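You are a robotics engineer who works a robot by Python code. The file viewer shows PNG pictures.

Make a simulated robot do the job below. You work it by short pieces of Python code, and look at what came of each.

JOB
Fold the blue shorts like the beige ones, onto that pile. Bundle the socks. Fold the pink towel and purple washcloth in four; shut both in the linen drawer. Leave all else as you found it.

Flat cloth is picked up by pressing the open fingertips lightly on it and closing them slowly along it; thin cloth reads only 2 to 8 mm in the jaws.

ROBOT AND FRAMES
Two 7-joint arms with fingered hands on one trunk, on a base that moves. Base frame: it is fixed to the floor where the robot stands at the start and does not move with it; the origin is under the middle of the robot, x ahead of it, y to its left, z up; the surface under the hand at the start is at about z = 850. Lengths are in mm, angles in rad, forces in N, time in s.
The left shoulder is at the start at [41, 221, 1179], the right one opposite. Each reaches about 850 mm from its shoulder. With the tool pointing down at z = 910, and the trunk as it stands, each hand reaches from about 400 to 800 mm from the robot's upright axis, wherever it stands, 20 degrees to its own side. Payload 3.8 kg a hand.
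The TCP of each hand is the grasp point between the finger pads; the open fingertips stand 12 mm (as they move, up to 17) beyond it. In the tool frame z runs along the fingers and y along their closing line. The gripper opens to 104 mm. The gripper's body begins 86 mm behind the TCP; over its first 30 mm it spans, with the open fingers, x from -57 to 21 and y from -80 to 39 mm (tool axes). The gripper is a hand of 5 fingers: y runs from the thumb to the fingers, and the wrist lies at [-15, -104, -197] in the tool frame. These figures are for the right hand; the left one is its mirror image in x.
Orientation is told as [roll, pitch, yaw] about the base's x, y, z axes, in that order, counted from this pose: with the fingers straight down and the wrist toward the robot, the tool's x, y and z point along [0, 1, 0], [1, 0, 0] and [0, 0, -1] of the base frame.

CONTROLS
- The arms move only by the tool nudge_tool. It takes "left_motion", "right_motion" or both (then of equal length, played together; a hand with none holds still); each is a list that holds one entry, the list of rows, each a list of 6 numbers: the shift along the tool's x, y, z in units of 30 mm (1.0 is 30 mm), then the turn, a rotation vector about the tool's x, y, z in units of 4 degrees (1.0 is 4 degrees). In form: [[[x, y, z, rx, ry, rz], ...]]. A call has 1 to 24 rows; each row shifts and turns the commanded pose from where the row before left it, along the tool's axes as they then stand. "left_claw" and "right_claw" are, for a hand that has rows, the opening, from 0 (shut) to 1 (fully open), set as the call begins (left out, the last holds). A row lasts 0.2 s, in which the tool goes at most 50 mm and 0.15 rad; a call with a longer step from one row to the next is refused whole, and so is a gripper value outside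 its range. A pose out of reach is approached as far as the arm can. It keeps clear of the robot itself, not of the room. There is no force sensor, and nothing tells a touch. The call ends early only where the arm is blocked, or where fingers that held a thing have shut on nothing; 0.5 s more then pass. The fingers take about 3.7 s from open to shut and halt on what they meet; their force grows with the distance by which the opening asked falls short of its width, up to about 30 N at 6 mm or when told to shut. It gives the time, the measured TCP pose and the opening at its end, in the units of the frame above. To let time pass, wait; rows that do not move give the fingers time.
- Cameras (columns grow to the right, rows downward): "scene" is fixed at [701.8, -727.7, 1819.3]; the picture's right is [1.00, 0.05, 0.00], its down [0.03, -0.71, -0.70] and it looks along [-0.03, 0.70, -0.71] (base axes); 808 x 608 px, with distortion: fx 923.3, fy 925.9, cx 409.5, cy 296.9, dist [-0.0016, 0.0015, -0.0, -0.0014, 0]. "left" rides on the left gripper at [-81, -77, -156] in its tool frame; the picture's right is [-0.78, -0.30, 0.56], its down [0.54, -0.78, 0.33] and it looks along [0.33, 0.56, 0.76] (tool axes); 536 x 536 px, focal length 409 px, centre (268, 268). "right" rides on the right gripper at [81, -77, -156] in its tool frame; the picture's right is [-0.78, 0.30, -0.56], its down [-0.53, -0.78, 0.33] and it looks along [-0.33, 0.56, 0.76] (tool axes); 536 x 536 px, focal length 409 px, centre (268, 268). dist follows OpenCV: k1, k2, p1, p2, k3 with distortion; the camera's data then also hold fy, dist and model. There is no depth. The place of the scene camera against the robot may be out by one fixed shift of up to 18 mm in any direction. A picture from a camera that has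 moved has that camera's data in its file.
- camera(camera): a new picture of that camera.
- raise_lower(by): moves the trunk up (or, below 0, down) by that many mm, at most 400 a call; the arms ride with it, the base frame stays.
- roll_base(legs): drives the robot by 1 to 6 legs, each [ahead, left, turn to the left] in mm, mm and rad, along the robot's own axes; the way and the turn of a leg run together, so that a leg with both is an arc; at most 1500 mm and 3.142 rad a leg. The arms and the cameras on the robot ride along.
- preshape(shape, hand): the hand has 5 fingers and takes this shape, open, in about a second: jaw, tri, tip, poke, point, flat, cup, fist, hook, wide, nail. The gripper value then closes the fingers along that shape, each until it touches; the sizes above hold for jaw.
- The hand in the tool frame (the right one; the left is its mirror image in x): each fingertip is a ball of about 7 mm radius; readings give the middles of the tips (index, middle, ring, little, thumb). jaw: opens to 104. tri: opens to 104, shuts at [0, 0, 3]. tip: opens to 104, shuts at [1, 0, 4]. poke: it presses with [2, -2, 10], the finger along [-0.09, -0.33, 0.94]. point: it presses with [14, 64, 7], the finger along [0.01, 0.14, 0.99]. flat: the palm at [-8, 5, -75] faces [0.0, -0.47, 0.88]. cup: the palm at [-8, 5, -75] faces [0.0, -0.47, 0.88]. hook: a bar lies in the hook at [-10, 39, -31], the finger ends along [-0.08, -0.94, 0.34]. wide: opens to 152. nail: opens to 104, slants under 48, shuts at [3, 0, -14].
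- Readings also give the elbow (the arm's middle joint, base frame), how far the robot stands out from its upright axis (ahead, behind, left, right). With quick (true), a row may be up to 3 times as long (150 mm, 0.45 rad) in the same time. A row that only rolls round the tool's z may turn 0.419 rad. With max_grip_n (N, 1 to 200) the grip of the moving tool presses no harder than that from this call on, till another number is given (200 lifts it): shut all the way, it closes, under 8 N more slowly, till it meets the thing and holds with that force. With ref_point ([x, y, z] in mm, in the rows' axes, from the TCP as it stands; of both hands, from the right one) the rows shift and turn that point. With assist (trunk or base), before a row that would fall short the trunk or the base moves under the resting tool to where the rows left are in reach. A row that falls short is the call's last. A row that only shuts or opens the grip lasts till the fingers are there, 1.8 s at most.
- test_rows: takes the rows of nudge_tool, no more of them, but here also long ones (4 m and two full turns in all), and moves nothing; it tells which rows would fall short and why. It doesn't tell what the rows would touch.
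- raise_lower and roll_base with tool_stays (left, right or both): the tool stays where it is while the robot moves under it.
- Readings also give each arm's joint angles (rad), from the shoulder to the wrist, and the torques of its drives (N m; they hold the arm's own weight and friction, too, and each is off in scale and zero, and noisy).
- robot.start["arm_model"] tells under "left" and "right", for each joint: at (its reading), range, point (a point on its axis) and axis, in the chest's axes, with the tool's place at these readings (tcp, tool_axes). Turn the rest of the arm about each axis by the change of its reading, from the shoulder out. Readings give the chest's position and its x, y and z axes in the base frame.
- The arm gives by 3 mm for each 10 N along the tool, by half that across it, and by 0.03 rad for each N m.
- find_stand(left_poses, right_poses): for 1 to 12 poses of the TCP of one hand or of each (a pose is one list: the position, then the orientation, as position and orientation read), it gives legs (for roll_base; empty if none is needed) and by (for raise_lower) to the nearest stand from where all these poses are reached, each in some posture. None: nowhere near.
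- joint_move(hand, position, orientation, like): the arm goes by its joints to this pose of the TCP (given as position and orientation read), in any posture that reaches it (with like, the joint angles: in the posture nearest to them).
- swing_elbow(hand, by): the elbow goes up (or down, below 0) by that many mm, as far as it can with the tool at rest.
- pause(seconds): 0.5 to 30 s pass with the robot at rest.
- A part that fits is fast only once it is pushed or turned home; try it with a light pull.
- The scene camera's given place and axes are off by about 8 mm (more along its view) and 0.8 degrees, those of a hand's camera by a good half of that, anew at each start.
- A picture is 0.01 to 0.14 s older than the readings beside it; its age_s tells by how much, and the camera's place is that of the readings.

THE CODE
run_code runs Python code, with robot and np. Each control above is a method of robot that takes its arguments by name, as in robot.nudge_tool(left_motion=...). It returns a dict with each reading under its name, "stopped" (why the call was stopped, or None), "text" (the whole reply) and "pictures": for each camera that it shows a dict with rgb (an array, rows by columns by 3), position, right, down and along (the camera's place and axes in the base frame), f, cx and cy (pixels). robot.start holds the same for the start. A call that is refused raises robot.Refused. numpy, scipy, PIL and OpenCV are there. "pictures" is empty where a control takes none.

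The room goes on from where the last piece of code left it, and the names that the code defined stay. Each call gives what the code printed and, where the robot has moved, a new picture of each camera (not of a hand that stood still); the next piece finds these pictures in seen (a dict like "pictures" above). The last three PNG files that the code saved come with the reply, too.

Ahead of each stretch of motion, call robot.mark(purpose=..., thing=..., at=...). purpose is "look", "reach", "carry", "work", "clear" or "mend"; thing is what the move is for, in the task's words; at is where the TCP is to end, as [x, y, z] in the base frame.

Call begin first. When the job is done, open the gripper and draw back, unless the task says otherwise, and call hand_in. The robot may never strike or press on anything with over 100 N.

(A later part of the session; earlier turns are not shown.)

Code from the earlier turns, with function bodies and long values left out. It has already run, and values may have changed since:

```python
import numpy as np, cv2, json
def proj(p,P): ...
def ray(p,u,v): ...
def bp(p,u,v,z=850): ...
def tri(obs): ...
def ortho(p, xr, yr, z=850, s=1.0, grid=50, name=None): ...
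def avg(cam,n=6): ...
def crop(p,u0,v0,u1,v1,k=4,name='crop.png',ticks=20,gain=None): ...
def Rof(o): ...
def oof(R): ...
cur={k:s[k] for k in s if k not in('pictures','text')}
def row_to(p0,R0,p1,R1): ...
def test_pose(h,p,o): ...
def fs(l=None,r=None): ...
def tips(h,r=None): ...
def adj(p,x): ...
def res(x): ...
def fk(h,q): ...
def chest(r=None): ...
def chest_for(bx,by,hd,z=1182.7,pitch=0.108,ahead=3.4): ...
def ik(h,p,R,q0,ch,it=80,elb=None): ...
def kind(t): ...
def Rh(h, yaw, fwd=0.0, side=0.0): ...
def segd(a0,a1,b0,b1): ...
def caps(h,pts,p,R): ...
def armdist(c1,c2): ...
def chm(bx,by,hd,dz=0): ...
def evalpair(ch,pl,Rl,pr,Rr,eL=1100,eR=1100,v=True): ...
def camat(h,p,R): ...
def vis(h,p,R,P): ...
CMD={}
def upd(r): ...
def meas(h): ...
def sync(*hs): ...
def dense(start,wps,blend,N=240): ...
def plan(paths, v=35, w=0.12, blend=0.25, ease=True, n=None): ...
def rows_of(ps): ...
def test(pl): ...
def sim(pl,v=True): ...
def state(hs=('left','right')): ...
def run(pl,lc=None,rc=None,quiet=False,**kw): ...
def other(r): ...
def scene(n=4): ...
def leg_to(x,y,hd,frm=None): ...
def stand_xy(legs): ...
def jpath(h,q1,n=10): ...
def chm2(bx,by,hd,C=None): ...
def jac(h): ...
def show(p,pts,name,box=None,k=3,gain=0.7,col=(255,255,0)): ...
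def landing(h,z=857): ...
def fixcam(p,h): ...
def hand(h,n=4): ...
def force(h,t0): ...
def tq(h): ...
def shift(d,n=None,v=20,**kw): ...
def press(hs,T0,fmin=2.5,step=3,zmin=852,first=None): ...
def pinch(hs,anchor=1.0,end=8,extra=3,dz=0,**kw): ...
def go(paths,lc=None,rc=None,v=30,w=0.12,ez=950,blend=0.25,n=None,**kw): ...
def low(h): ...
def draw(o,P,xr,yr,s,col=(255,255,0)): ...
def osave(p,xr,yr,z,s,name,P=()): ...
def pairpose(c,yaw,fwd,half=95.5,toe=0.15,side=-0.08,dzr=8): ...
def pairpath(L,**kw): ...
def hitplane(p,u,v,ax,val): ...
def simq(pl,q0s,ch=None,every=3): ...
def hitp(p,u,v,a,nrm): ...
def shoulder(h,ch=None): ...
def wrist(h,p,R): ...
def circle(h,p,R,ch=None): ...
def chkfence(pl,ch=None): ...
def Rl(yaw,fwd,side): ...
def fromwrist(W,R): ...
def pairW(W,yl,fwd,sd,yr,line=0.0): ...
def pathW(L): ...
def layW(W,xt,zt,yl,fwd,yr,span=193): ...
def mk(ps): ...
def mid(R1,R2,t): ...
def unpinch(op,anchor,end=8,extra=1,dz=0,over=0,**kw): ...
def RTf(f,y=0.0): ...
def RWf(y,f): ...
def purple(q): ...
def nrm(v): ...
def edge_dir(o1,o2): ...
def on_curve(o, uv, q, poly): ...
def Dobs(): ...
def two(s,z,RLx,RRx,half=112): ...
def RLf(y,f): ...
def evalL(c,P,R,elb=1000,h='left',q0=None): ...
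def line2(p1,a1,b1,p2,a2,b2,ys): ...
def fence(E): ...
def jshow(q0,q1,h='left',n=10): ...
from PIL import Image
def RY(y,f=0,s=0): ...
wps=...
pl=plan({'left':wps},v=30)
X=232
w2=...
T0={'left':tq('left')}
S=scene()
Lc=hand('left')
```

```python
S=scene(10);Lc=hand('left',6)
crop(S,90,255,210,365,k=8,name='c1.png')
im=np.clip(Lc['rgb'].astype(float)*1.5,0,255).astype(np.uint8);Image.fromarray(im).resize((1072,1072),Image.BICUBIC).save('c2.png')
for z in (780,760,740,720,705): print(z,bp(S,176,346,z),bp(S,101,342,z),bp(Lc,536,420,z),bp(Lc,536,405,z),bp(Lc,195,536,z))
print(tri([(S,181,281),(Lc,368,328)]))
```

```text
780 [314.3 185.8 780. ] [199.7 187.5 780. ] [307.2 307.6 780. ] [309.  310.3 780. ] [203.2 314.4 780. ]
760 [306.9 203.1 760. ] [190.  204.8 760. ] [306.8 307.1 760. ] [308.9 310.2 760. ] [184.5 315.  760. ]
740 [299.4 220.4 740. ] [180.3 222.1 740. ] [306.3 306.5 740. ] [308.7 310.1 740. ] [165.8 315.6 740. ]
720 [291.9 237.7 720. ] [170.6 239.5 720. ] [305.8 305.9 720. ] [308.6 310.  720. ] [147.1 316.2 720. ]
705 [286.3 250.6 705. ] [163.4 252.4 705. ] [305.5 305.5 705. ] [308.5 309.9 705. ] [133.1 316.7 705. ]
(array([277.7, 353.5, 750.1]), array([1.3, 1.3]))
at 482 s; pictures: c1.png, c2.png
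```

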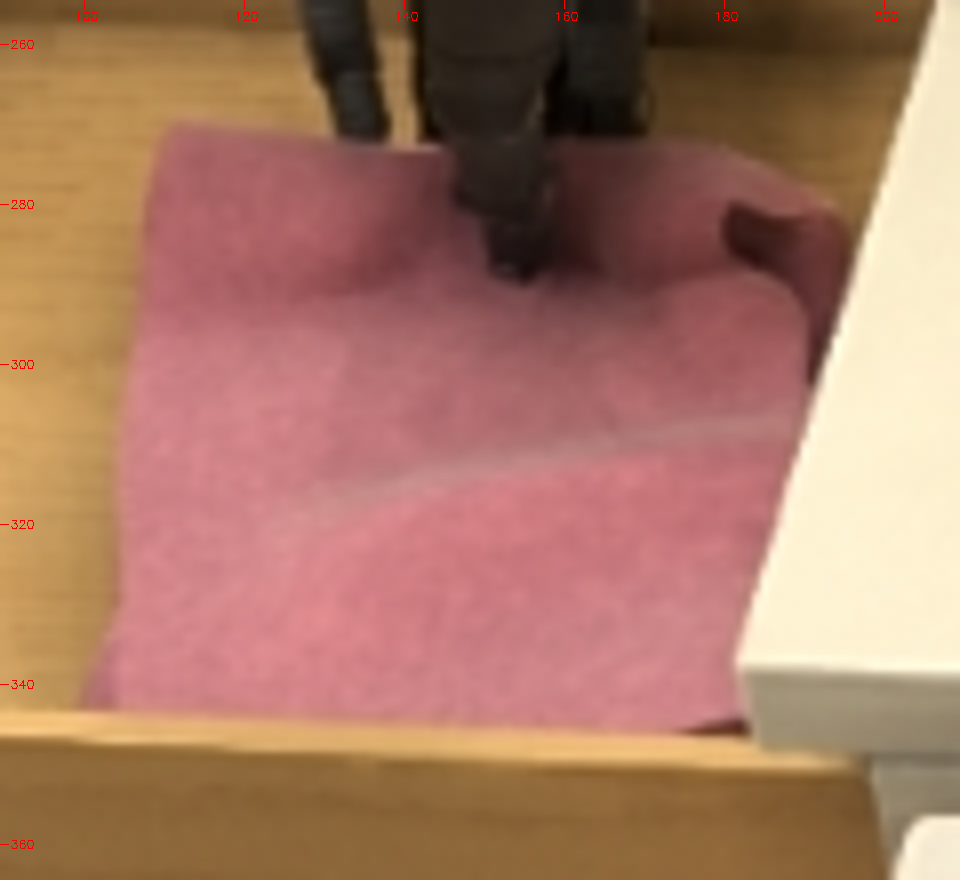

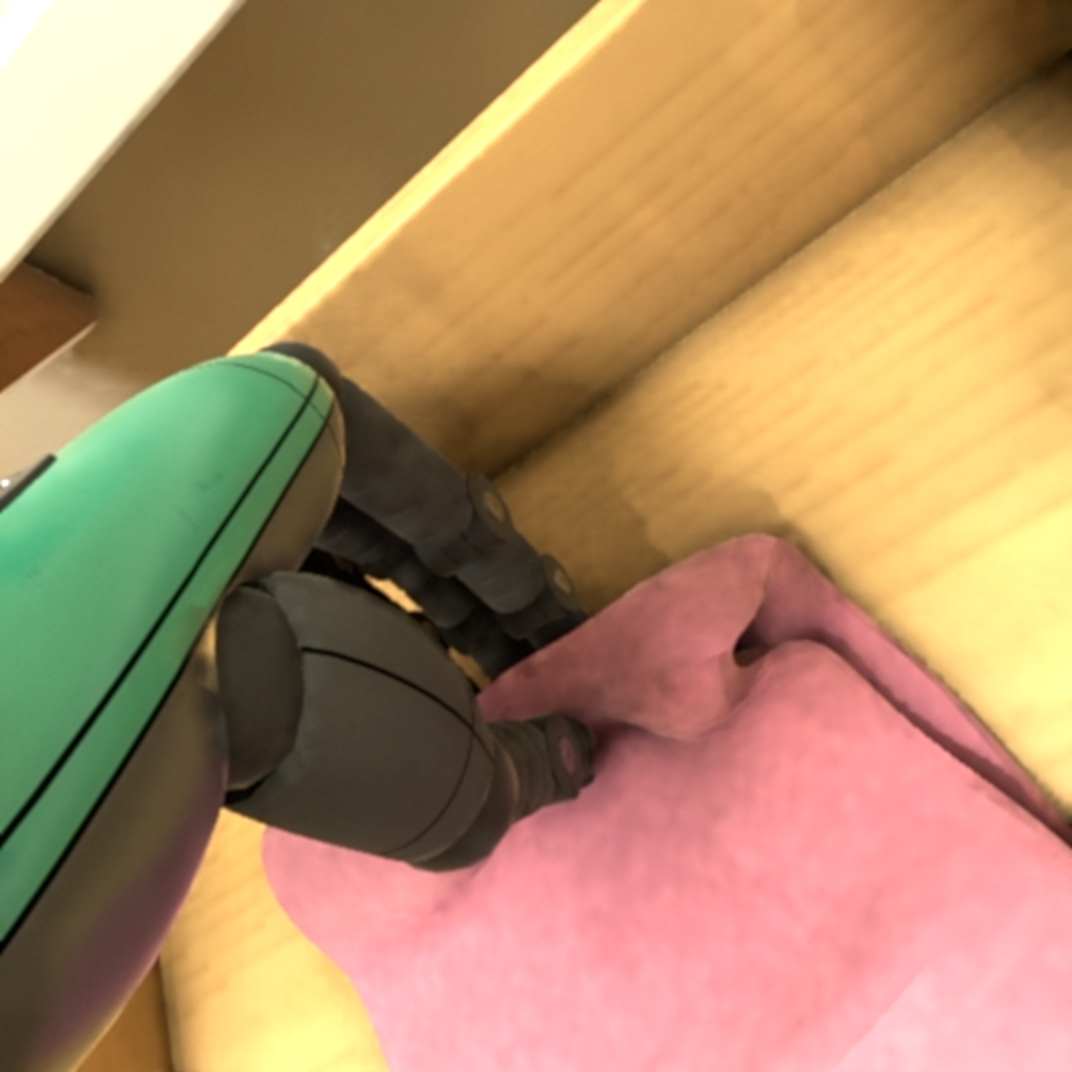

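```python
robot.mark(purpose='clear',thing='pink towel',at=[240,370,900])
unpinch({'left':42},{'left':1.0},end=6,extra=0,dz=-5,quiet=True)
print(tips('left').round())
p=CMD['left'][0]
go({'left':[(p+[0,2,50],RY(1.57,-0.03)),(np.array([240,365,900.]),RY(1.4,0.0))]},v=22,ez=860)
S=scene();Lc=hand('left')
crop(S,0,130,260,400,k=3,name='c1.png')
```

```text
[[238. 421. 721.]
 [222. 417. 722.]
 [205. 422. 725.]
 [191. 423. 737.]
 [232. 363. 727.]]
left maxerr 0 min elbow z 1055 end q [ 1.37  1.21 -1.32  1.85  0.8  -1.46  1.47] elbow [-121.  244. 1112.] ext 421
10 rows: every row is in reach
left [239.5 365.9 901.2] d [-0.5  0.9  1.2] ang 0.007 gap 43.0 q [ 1.35  1.21 -1.29  1.86  0.78 -1.47  1.48] elb [-122.  245. 1110.]
t 486.8 base [10.9, -252.8, 0.603] chest [18.8, -246.5, 1154.1] trunk [-226.0, 230.0]
at 487 s; pictures: scene, left, c1.png
```

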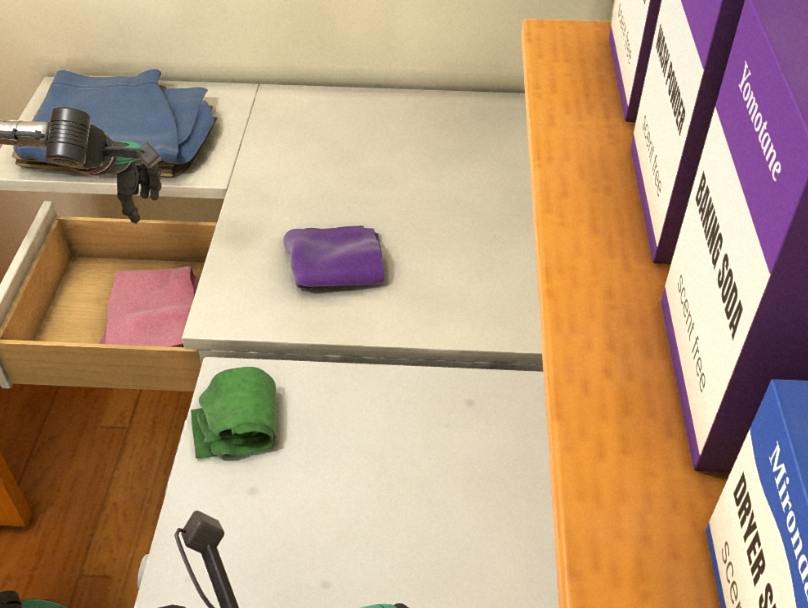

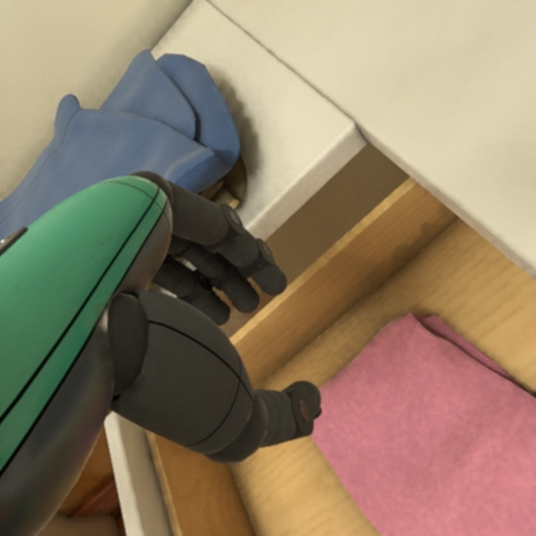

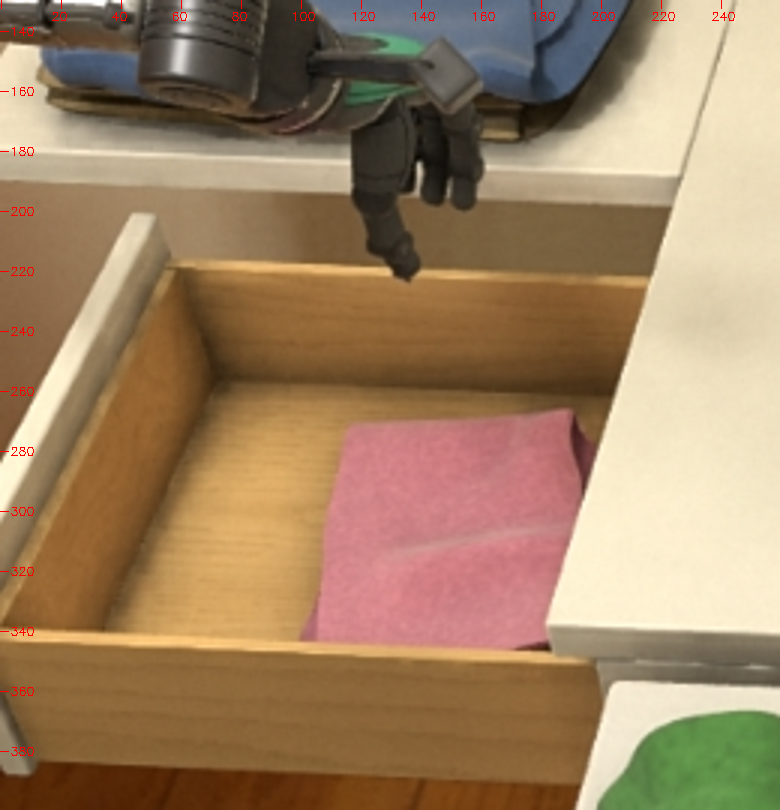

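```python
robot.mark(purpose='reach',thing='purple washcloth',at=[500,290,960])
wps=[(np.array([285,300,935.]),RY(1.1,0.05)),(np.array([310,270,960.]),RY(0.6,0.05))]
pl=plan({'left':wps},v=30)
r=simq(pl,{},every=2); chkfence(pl)
q0=evalL(chest(),CMD['left'][0].round(),CMD['left'][1],elb=1000)
r=simq(pl,{'left':q0},every=2)
```

```text
left 0 [240. 365. 900.] e0 [ 1.35  1.21 -1.29  1.86  0.79 -1.47  1.47] elb [-121.  245. 1110.] ext 420
left 2 [259. 338. 915.] e0 [ 1.36  1.19 -1.29  1.93  0.78 -1.46  1.42] elb [-117.  246. 1111.] ext 404
left 4 [284. 302. 935.] e0 [ 1.39  1.17 -1.28  2.    0.8  -1.43  1.31] elb [-110.  247. 1114.] ext 386
left 6 [297. 285. 947.] e0 [ 1.41  1.19 -1.26  2.02  0.87 -1.31  1.12] elb [-115.  247. 1118.] ext 381
left 8 [307. 273. 957.] e0 [ 1.42  1.21 -1.25  2.01  0.97 -1.2   0.91] elb [-119.  246. 1121.] ext 383
left 9 [310. 270. 960.] e0 [ 1.43  1.21 -1.24  2.01  1.   -1.18  0.86] elb [-119.  246. 1122.] ext 384
[(89, 421), (90, 415), (92, 404), (94, 394), (96, 386), (94, 382), (92, 381), (90, 381), (89, 383), (88, 384)]
[240. 365. 900.] e0 a0.00 [ 0.68  0.91 -0.41  1.86  0.44 -1.69  1.16] elb [-102.  209. 1000.] wr [ 207.  265. 1097.] ext 420 fence 128 397
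left 0 [240. 365. 900.] e0 [ 0.68  0.91 -0.41  1.86  0.44 -1.69  1.16] elb [-102.  209. 1000.] ext 420
left 2 [259. 338. 915.] e0 [ 0.7   0.89 -0.44  1.93  0.46 -1.69  1.1 ] elb [ -97.  210. 1000.] ext 404
left 4 [284. 302. 935.] e0 [ 0.74  0.87 -0.47  2.    0.5  -1.67  1.  ] elb [ -87.  211. 1001.] ext 386
left 6 [297. 285. 947.] e0 [ 0.75  0.89 -0.45  2.02  0.61 -1.58  0.83] elb [ -90.  214. 1006.] ext 381
left 8 [307. 273. 957.] e0 [ 0.77  0.91 -0.44  2.01  0.73 -1.5   0.65] elb [ -91.  216. 1011.] ext 383
left 9 [310. 270. 960.] e0 [ 0.77  0.91 -0.43  2.01  0.77 -1.48  0.6 ] elb [ -91.  217. 1012.] ext 384
at 487 s; pictures: none, as the robot has not moved
```

```python
other(robot.swing_elbow(hand='left',by=-130))
go({'left':wps},lc=56,v=30,ez=860)
S=scene();Lc=hand('left')
osave(Lc,(100,680),(130,480),715,2,'c1.png')
Image.fromarray(Lc['rgb']).resize((1072,1072),Image.BICUBIC).save('c2.png')
```

```text
left [239.9 365.6 900.4] d [0. 0. 0.] ang 0.000 gap 43.0 q [ 0.64  0.85 -0.34  1.86  0.39 -1.72  1.1 ] elb [-96. 201. 986.]
right [ 681.1 -399.5 1059.2] d [0. 0. 0.] ang 0.000 gap 33.6 q [ 1.57  1.88 -1.24  2.    1.35 -0.89  0.56] elb [ 292. -675. 1166.]
t 488.6 base [10.9, -252.8, 0.603] chest [18.9, -246.3, 1153.8] trunk [-226.0, 230.0]
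left maxerr 0 min elbow z 985 end q [ 0.74  0.85 -0.37  2.01  0.72 -1.52  0.56] elbow [-83. 209. 998.] ext 384
9 rows: every row is in reach
left [309.5 270.4 960.5] d [-0.5  0.4  0.5] ang 0.005 gap 54.5 q [ 0.73  0.84 -0.36  2.01  0.72 -1.53  0.55] elb [-83. 209. 996.]
t 490.8 base [10.9, -252.8, 0.603] chest [19.0, -246.3, 1153.7] trunk [-226.0, 230.0]
at 491 s; pictures: scene, left, c1.png, c2.png
```

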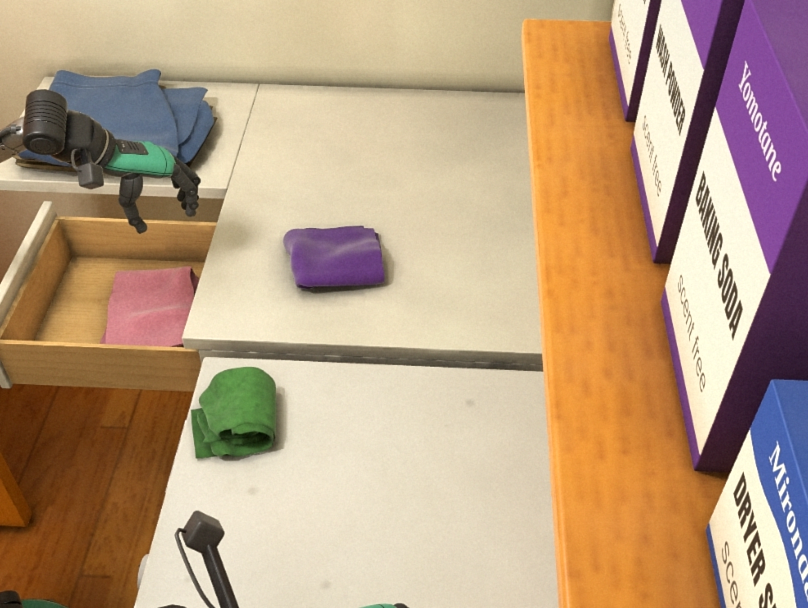

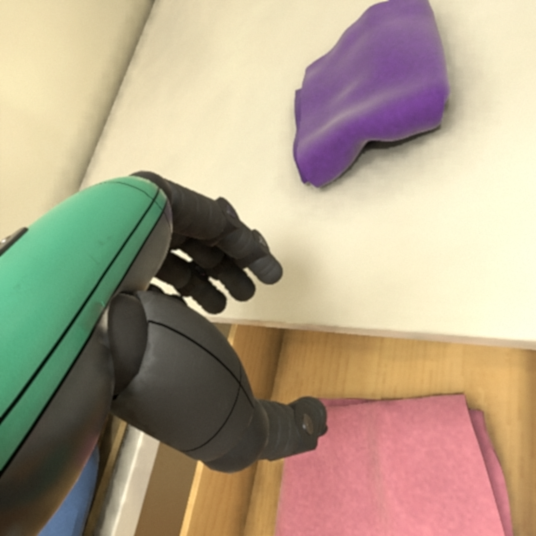

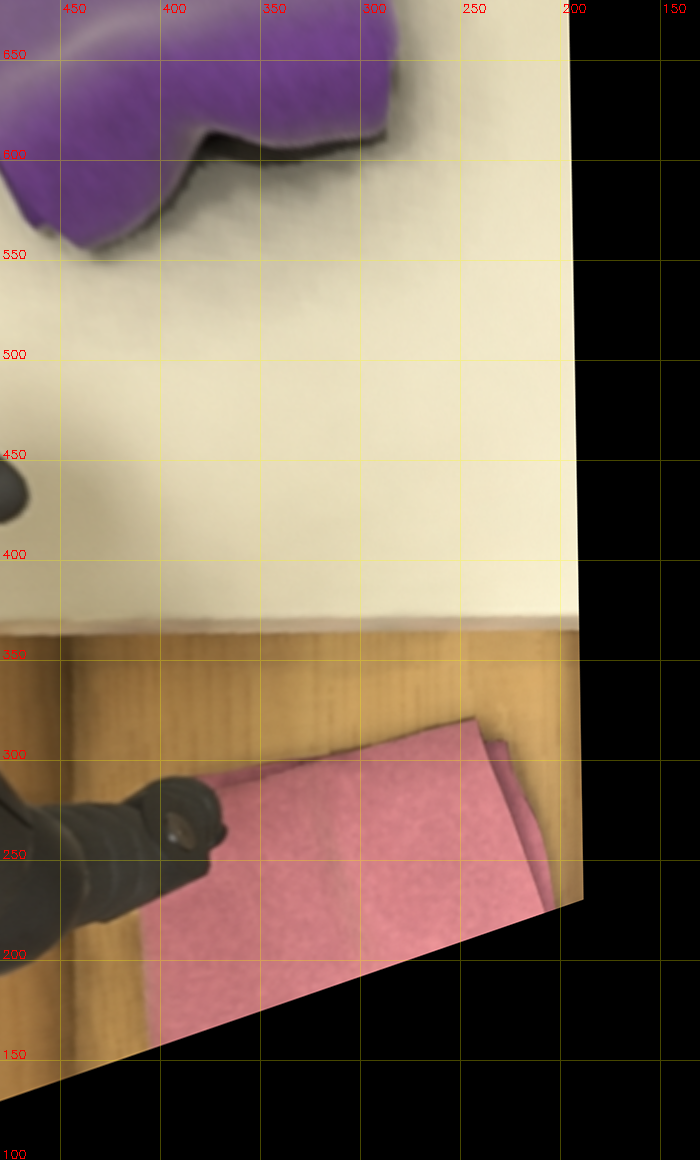

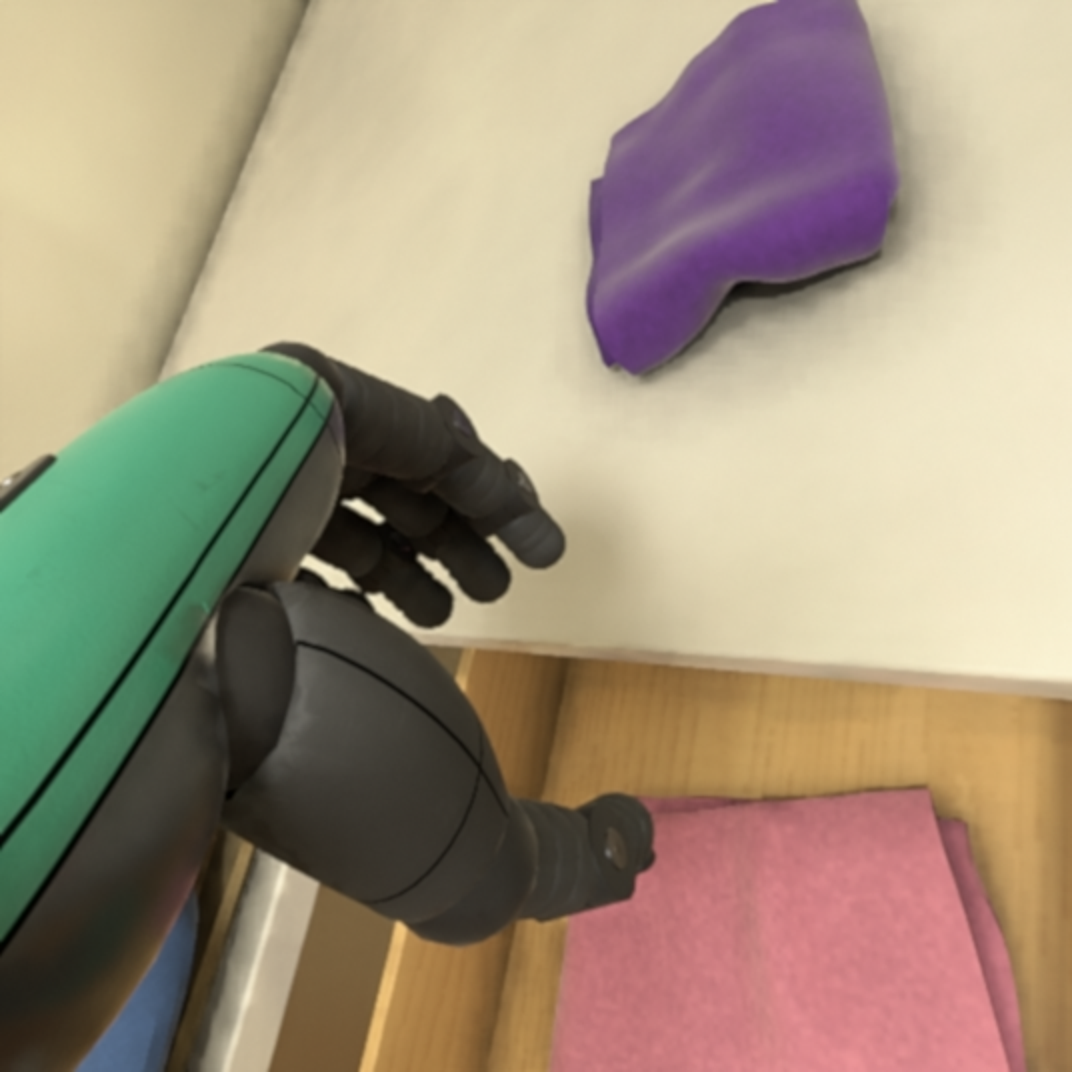

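```python
osave(Lc,(420,660),(200,420),858,4,'c1.png')
S=scene(8)
osave(S,(420,660),(200,420),858,4,'c2.png')
crop(S,270,210,400,305,k=8,name='c3.png')
```

```text
at 491 s; pictures: c1.png, c2.png, c3.png
```

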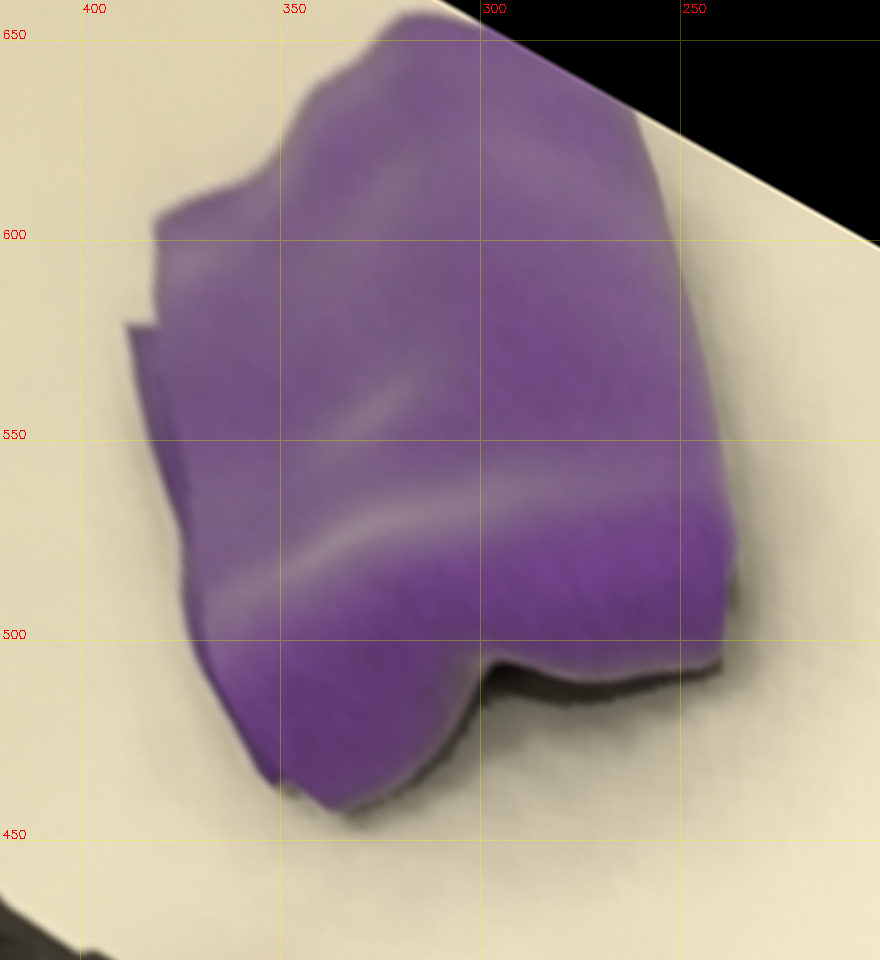

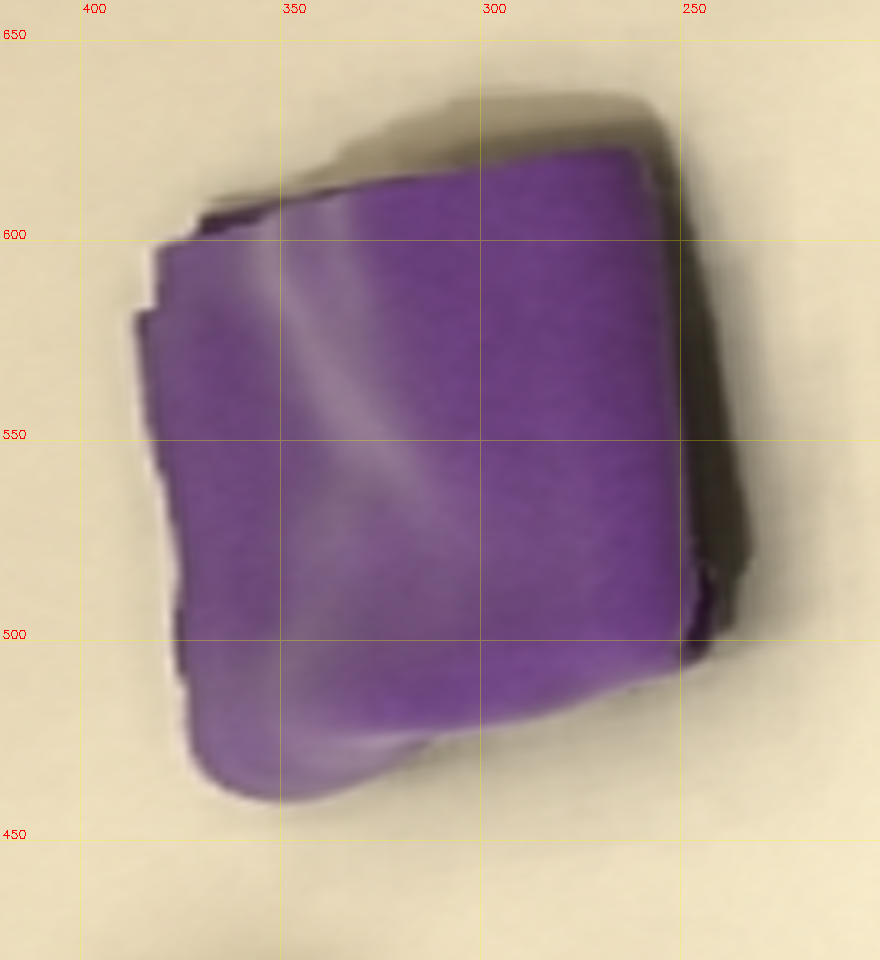

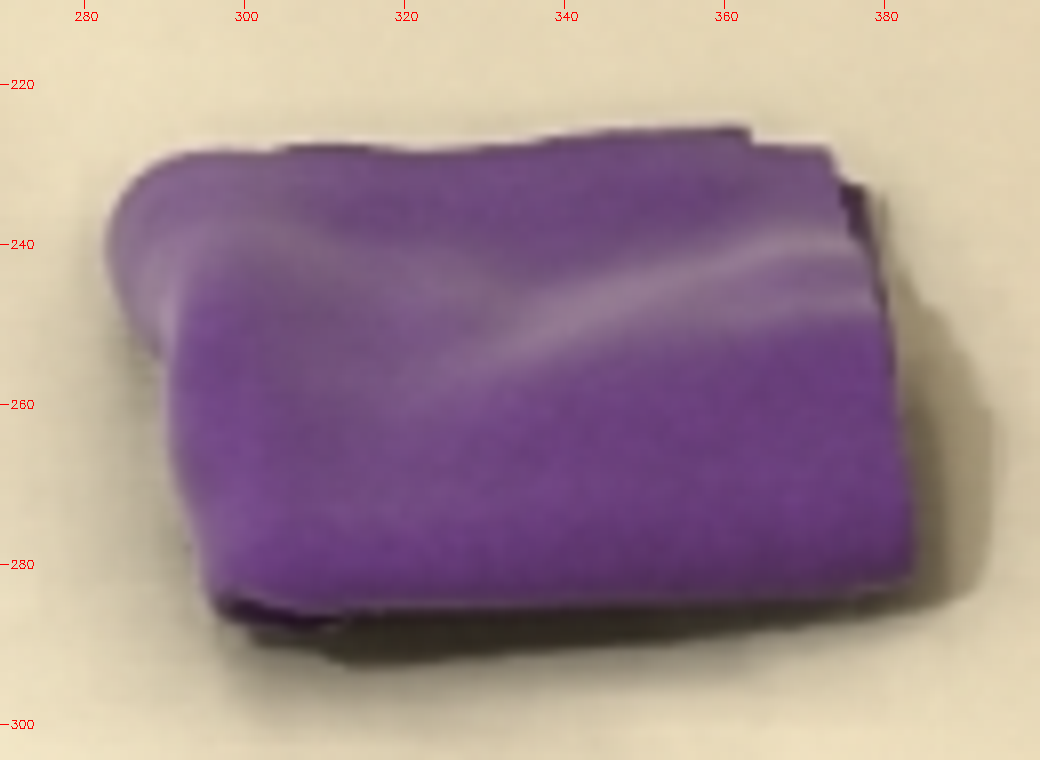

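```python
RW=Rh('left',0.18,0.1,-0.02)
robot.mark(purpose='reach',thing='purple washcloth',at=[502,293,866])
go({'left':[(np.array([480,290,945.]),RW),(np.array([501,293,905.]),RW)]},v=30,ez=860)
T0={'left':tq('left')}
Lc=hand('left')
osave(Lc,(420,660),(200,420),858,4,'c1.png',P=landing('left'))
print(tips('left').round())
```

```text
left maxerr 0 min elbow z 994 end q [ 1.14  0.38 -0.59  1.08  0.84 -1.12 -0.13] elbow [  76.  175. 1019.] ext 562
9 rows: every row is in reach
left [500.9 293.3 904.7] d [-0.1  0.3 -0.3] ang 0.004 gap 54.6 q [ 1.14  0.37 -0.58  1.08  0.83 -1.13 -0.13] elb [  77.  174. 1019.]
t 493.1 base [10.9, -252.8, 0.603] chest [19.2, -246.4, 1153.7] trunk [-226.0, 230.0]
[[536. 294. 904.]
 [533. 310. 905.]
 [532. 326. 908.]
 [529. 341. 919.]
 [467. 288. 898.]]
at 493 s; pictures: scene, left, c1.png
```

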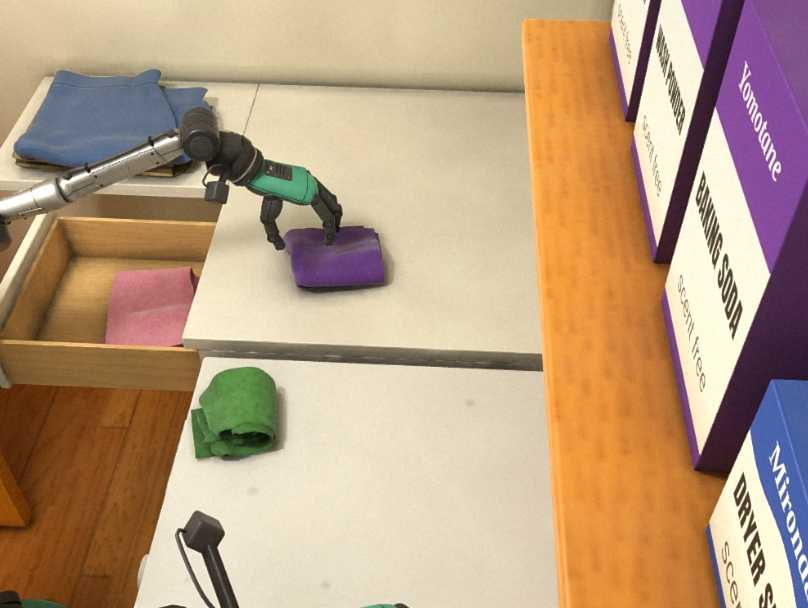

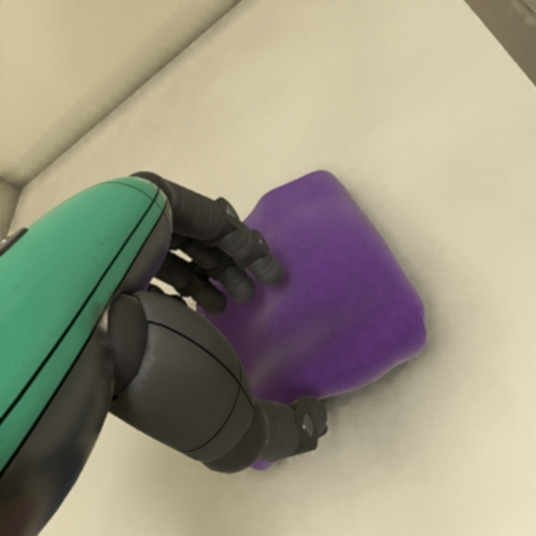

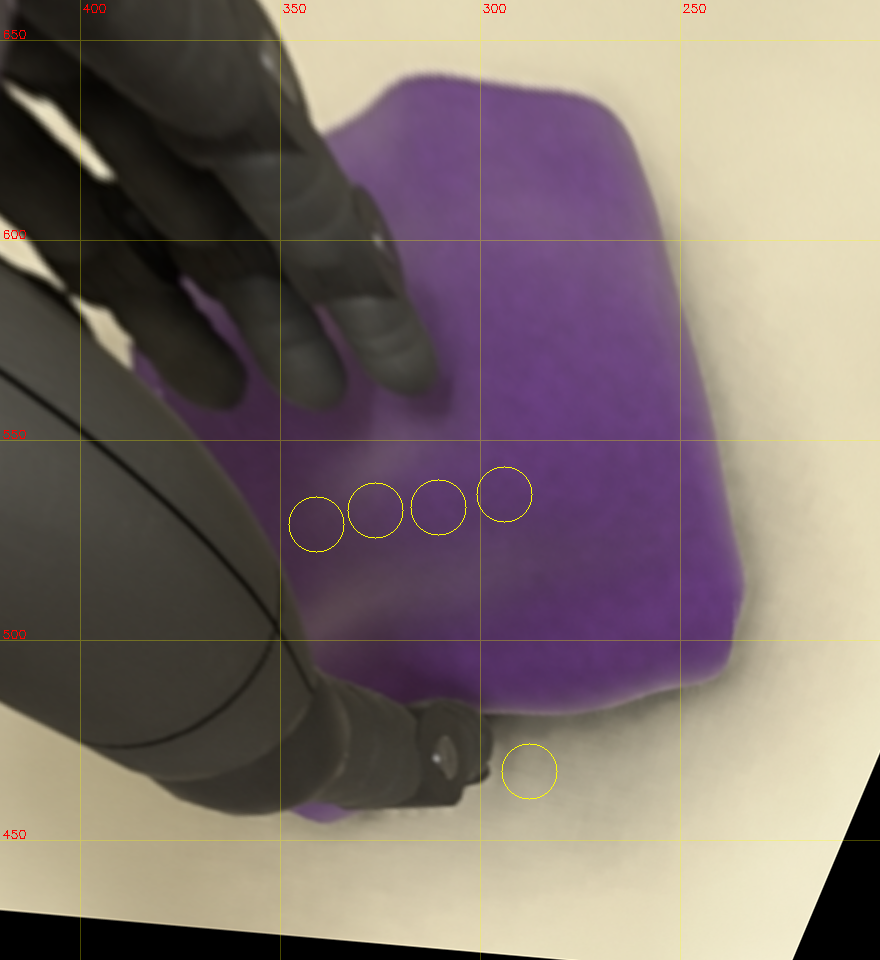

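```python
shift({'left':[-2,0,-29]},v=12)
print(force('left',T0['left']).round(1))
press(['left'],T0,fmin=4,step=3,zmin=860)
print(tips('left').round())
```

```text
left [499.6 293.3 875.8] d [ 0.6  0.3 -0.2] ang 0.004 gap 54.6 q [ 1.09  0.37 -0.58  1.06  0.82 -1.07 -0.15] elb [  73.  169. 1008.]
t 494.3 base [10.9, -252.8, 0.603] chest [19.1, -246.4, 1153.7] trunk [-226.0, 230.0]
[0.3 0.2 0. ]
left z 873.0 F [ 0.4 -0.   0.9] dz 0.5 [4.2 2.7 3. ]
left z 870.0 F [-0.9  0.1  1.9] dz 0.8 [4.2 2.7 3. ]
left z 867.0 F [-1.5 -0.8  2.9] dz 1.4 [4.2 3.1 3. ]
left z 864.0 F [0.6 0.2 4.5] dz 3.1 [4.2 3.6 3. ]
[[535. 293. 867.]
 [532. 311. 867.]
 [531. 326. 870.]
 [527. 341. 882.]
 [466. 287. 860.]]
at 497 s; pictures: scene, left
```

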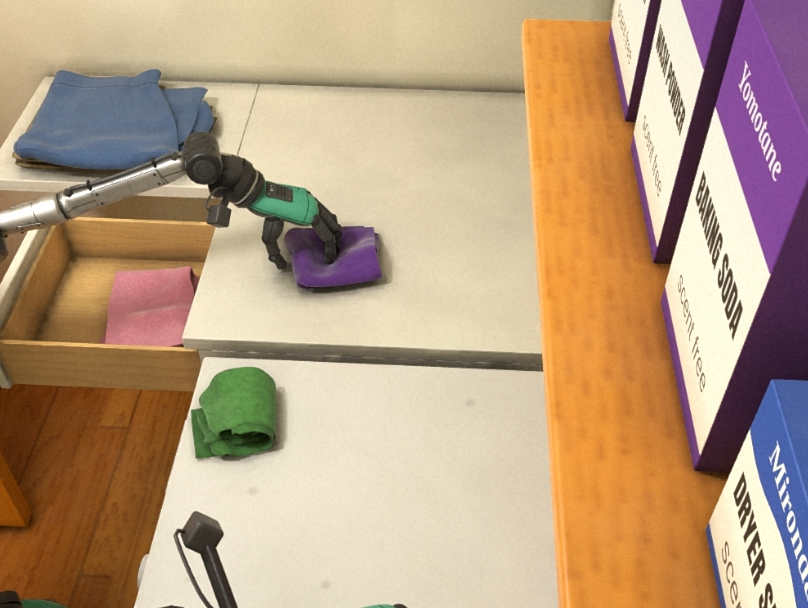

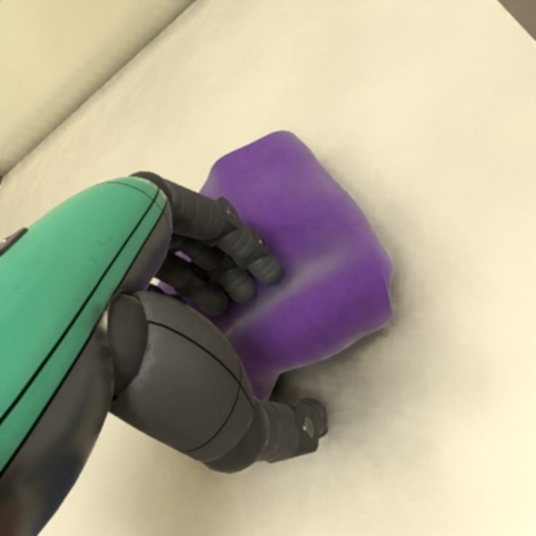

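```python
pinch(['left'],anchor=-0.5,end=10,dz=1,extra=3,max_grip_n=12)
print(force('left',T0['left']).round(1)); print(tips('left').round())
S=scene(6);crop(S,240,180,400,305,k=6,name='c1.png')
```

```text
left [510.9 295.4 868.7] d [0.7 0.4 3.7] ang 0.005 gap 9.8 q [ 1.12  0.33 -0.59  0.98  0.82 -1.03 -0.18] elb [  84.  164. 1012.]
t 499.3 base [10.9, -252.8, 0.603] chest [18.7, -246.9, 1153.7] trunk [-226.0, 230.0]
[2.3 1.4 5.3]
[[525. 292. 866.]
 [520. 308. 866.]
 [512. 323. 867.]
 [509. 337. 880.]
 [499. 292. 864.]]
at 499 s; pictures: scene, left, c1.png
```

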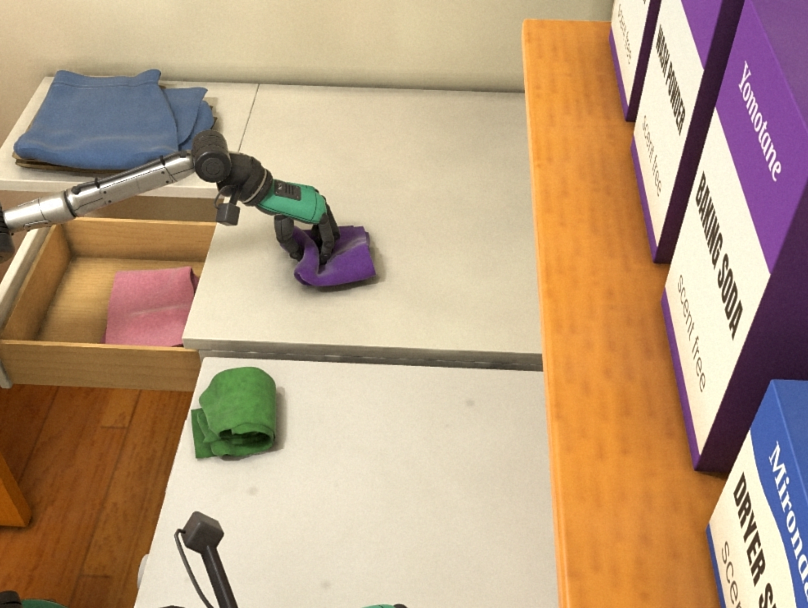

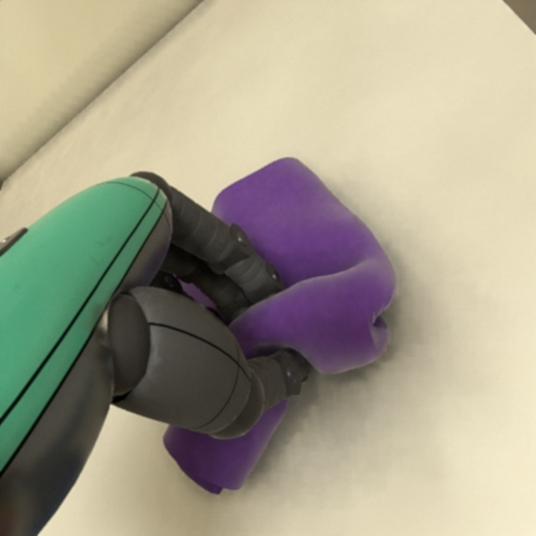

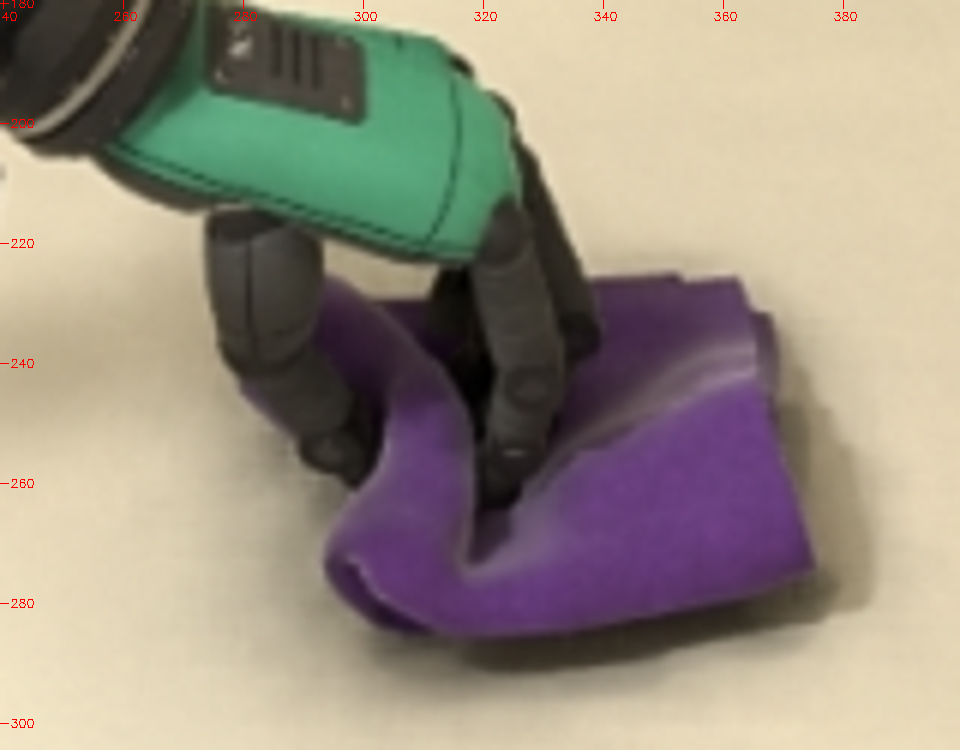

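```python
robot.mark(purpose='carry',thing='purple washcloth into the linen drawer',at=[190,300,748])
go({'left':[(np.array([485,294,890.]),Rh('left',0.16,0.14,0)),(np.array([340,296,895.]),Rh('left',0.08,0.2,0))]},v=25,ez=860)
S=scene(6);crop(S,100,150,320,360,k=4,name='c1.png')
```

```text
left maxerr 0 min elbow z 977 end q [ 0.59  0.84 -0.3   1.74  1.1  -1.06 -0.19] elbow [-103.  196.  981.] ext 445
9 rows: every row is in reach
left [339.9 296.3 895.8] d [-0.1  0.3  0.8] ang 0.005 gap 9.1 q [ 0.6   0.86 -0.32  1.75  1.12 -1.04 -0.18] elb [-105.  199.  984.]
t 501.5 base [10.9, -252.8, 0.603] chest [18.7, -246.2, 1153.7] trunk [-226.0, 230.0]
at 502 s; pictures: scene, left, c1.png
```

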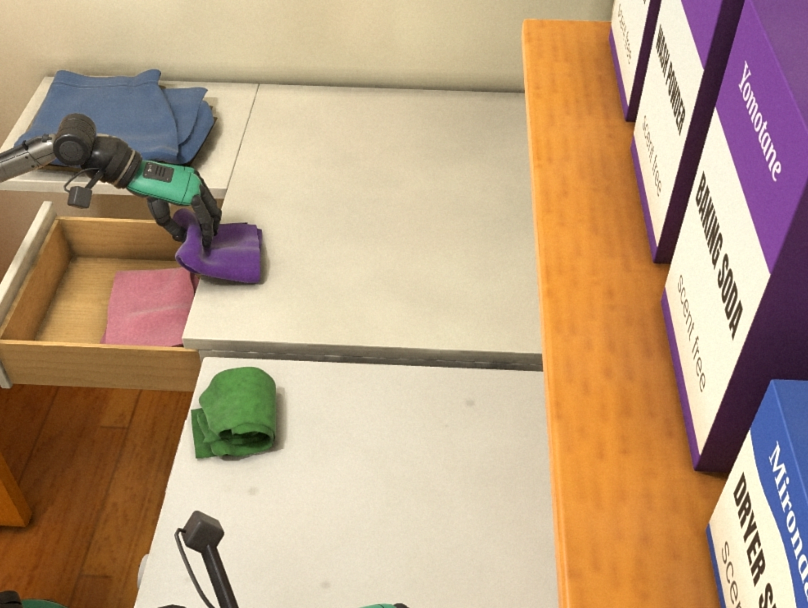

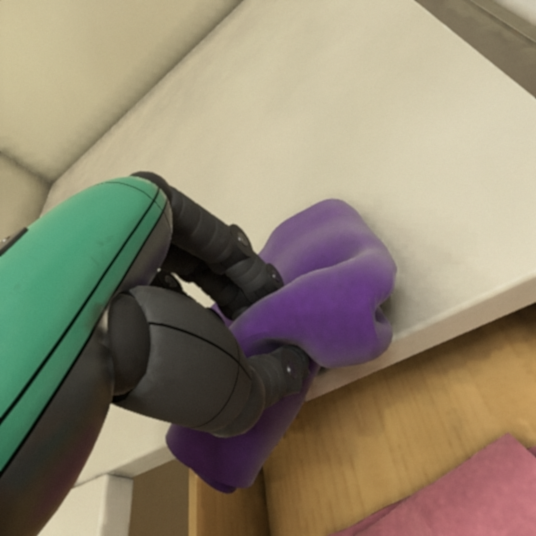

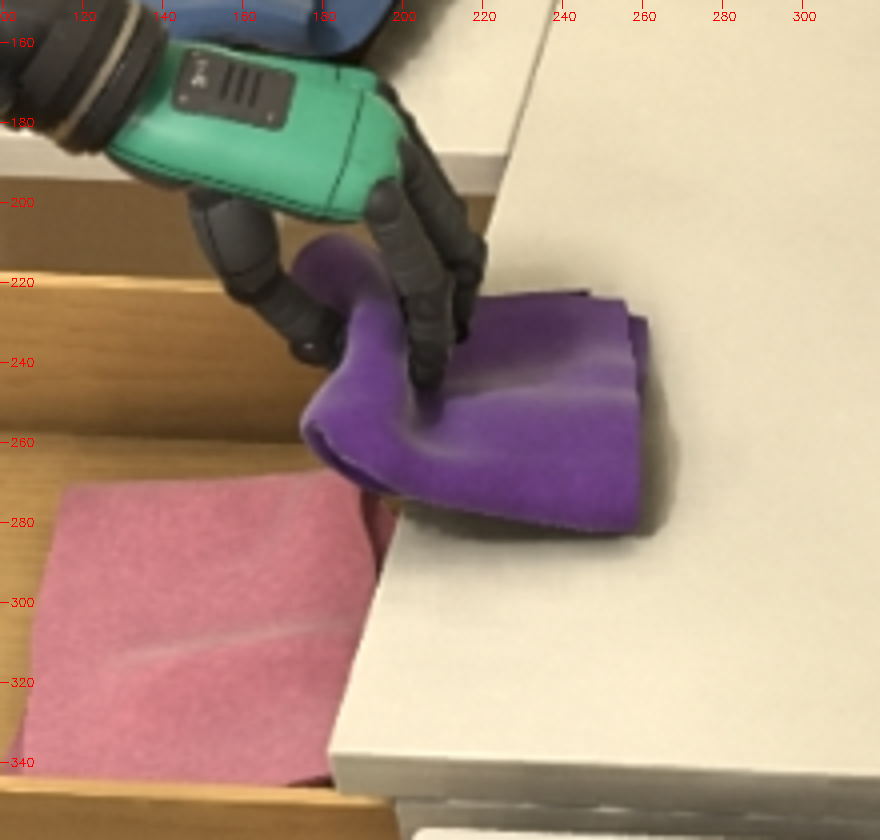

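```python
wps=[(np.array([290,296,876.]),Rh('left',0.1,0.2,0)),(np.array([243,294,818.]),Rh('left',0.12,0.2,0)),(np.array([205,292,775.]),Rh('left',0.14,0.2,0)),(np.array([184,291,756.]),Rh('left',0.15,0.2,0))]
pl=plan({'left':wps},v=25)
r=simq(pl,{},every=2)
fm=min(float(fence(l[2][3])) for l in r['left']);print('fence',fm)
if fm>110 and test(pl):
    T0={'left':tq('left')}
    run(pl)
    print(tips('left').round())
    S=scene(6);crop(S,0,150,260,400,k=4,name='c1.png')
```

```text
left 0 [340. 296. 895.] e0 [ 0.6   0.86 -0.32  1.75  1.11 -1.05 -0.18] elb [-104.  199.  984.] ext 444
left 2 [313. 296. 885.] e0 [ 0.47  0.93 -0.25  1.82  1.14 -1.   -0.18] elb [-135.  196.  988.] ext 429
left 4 [277. 295. 860.] e0 [ 0.27  1.01 -0.15  1.88  1.19 -0.9  -0.19] elb [-174.  188.  995.] ext 414
left 6 [249. 294. 826.] e0 [ 0.08  1.05 -0.07  1.9   1.21 -0.79 -0.24] elb [-201.  176.  999.] ext 409
left 8 [220. 293. 792.] e0 [-0.11  1.05  0.01  1.91  1.23 -0.68 -0.3 ] elb [-224.  163. 1001.] ext 408
left 10 [191. 291. 763.] e0 [-0.26  1.04  0.08  1.9   1.27 -0.6  -0.38] elb [-243.  149. 1003.] ext 410
left 11 [184. 291. 756.] e0 [-0.3   1.03  0.1   1.9   1.28 -0.58 -0.41] elb [-247.  146. 1003.] ext 411
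fence 116.05922698669286
11 rows: every row is in reach
left [183.9 292.2 756.5] d [-0.1  1.2  0.5] ang 0.003 gap 8.8 q [-0.3   1.04  0.1   1.9   1.28 -0.58 -0.4 ] elb [-247.  147. 1004.]
t 504.2 base [10.9, -252.8, 0.603] chest [18.9, -246.3, 1153.6] trunk [-226.0, 230.0]
[[197. 288. 755.]
 [194. 305. 754.]
 [186. 319. 756.]
 [182. 334. 770.]
 [171. 290. 752.]]
at 504 s; pictures: scene, left, c1.png
```

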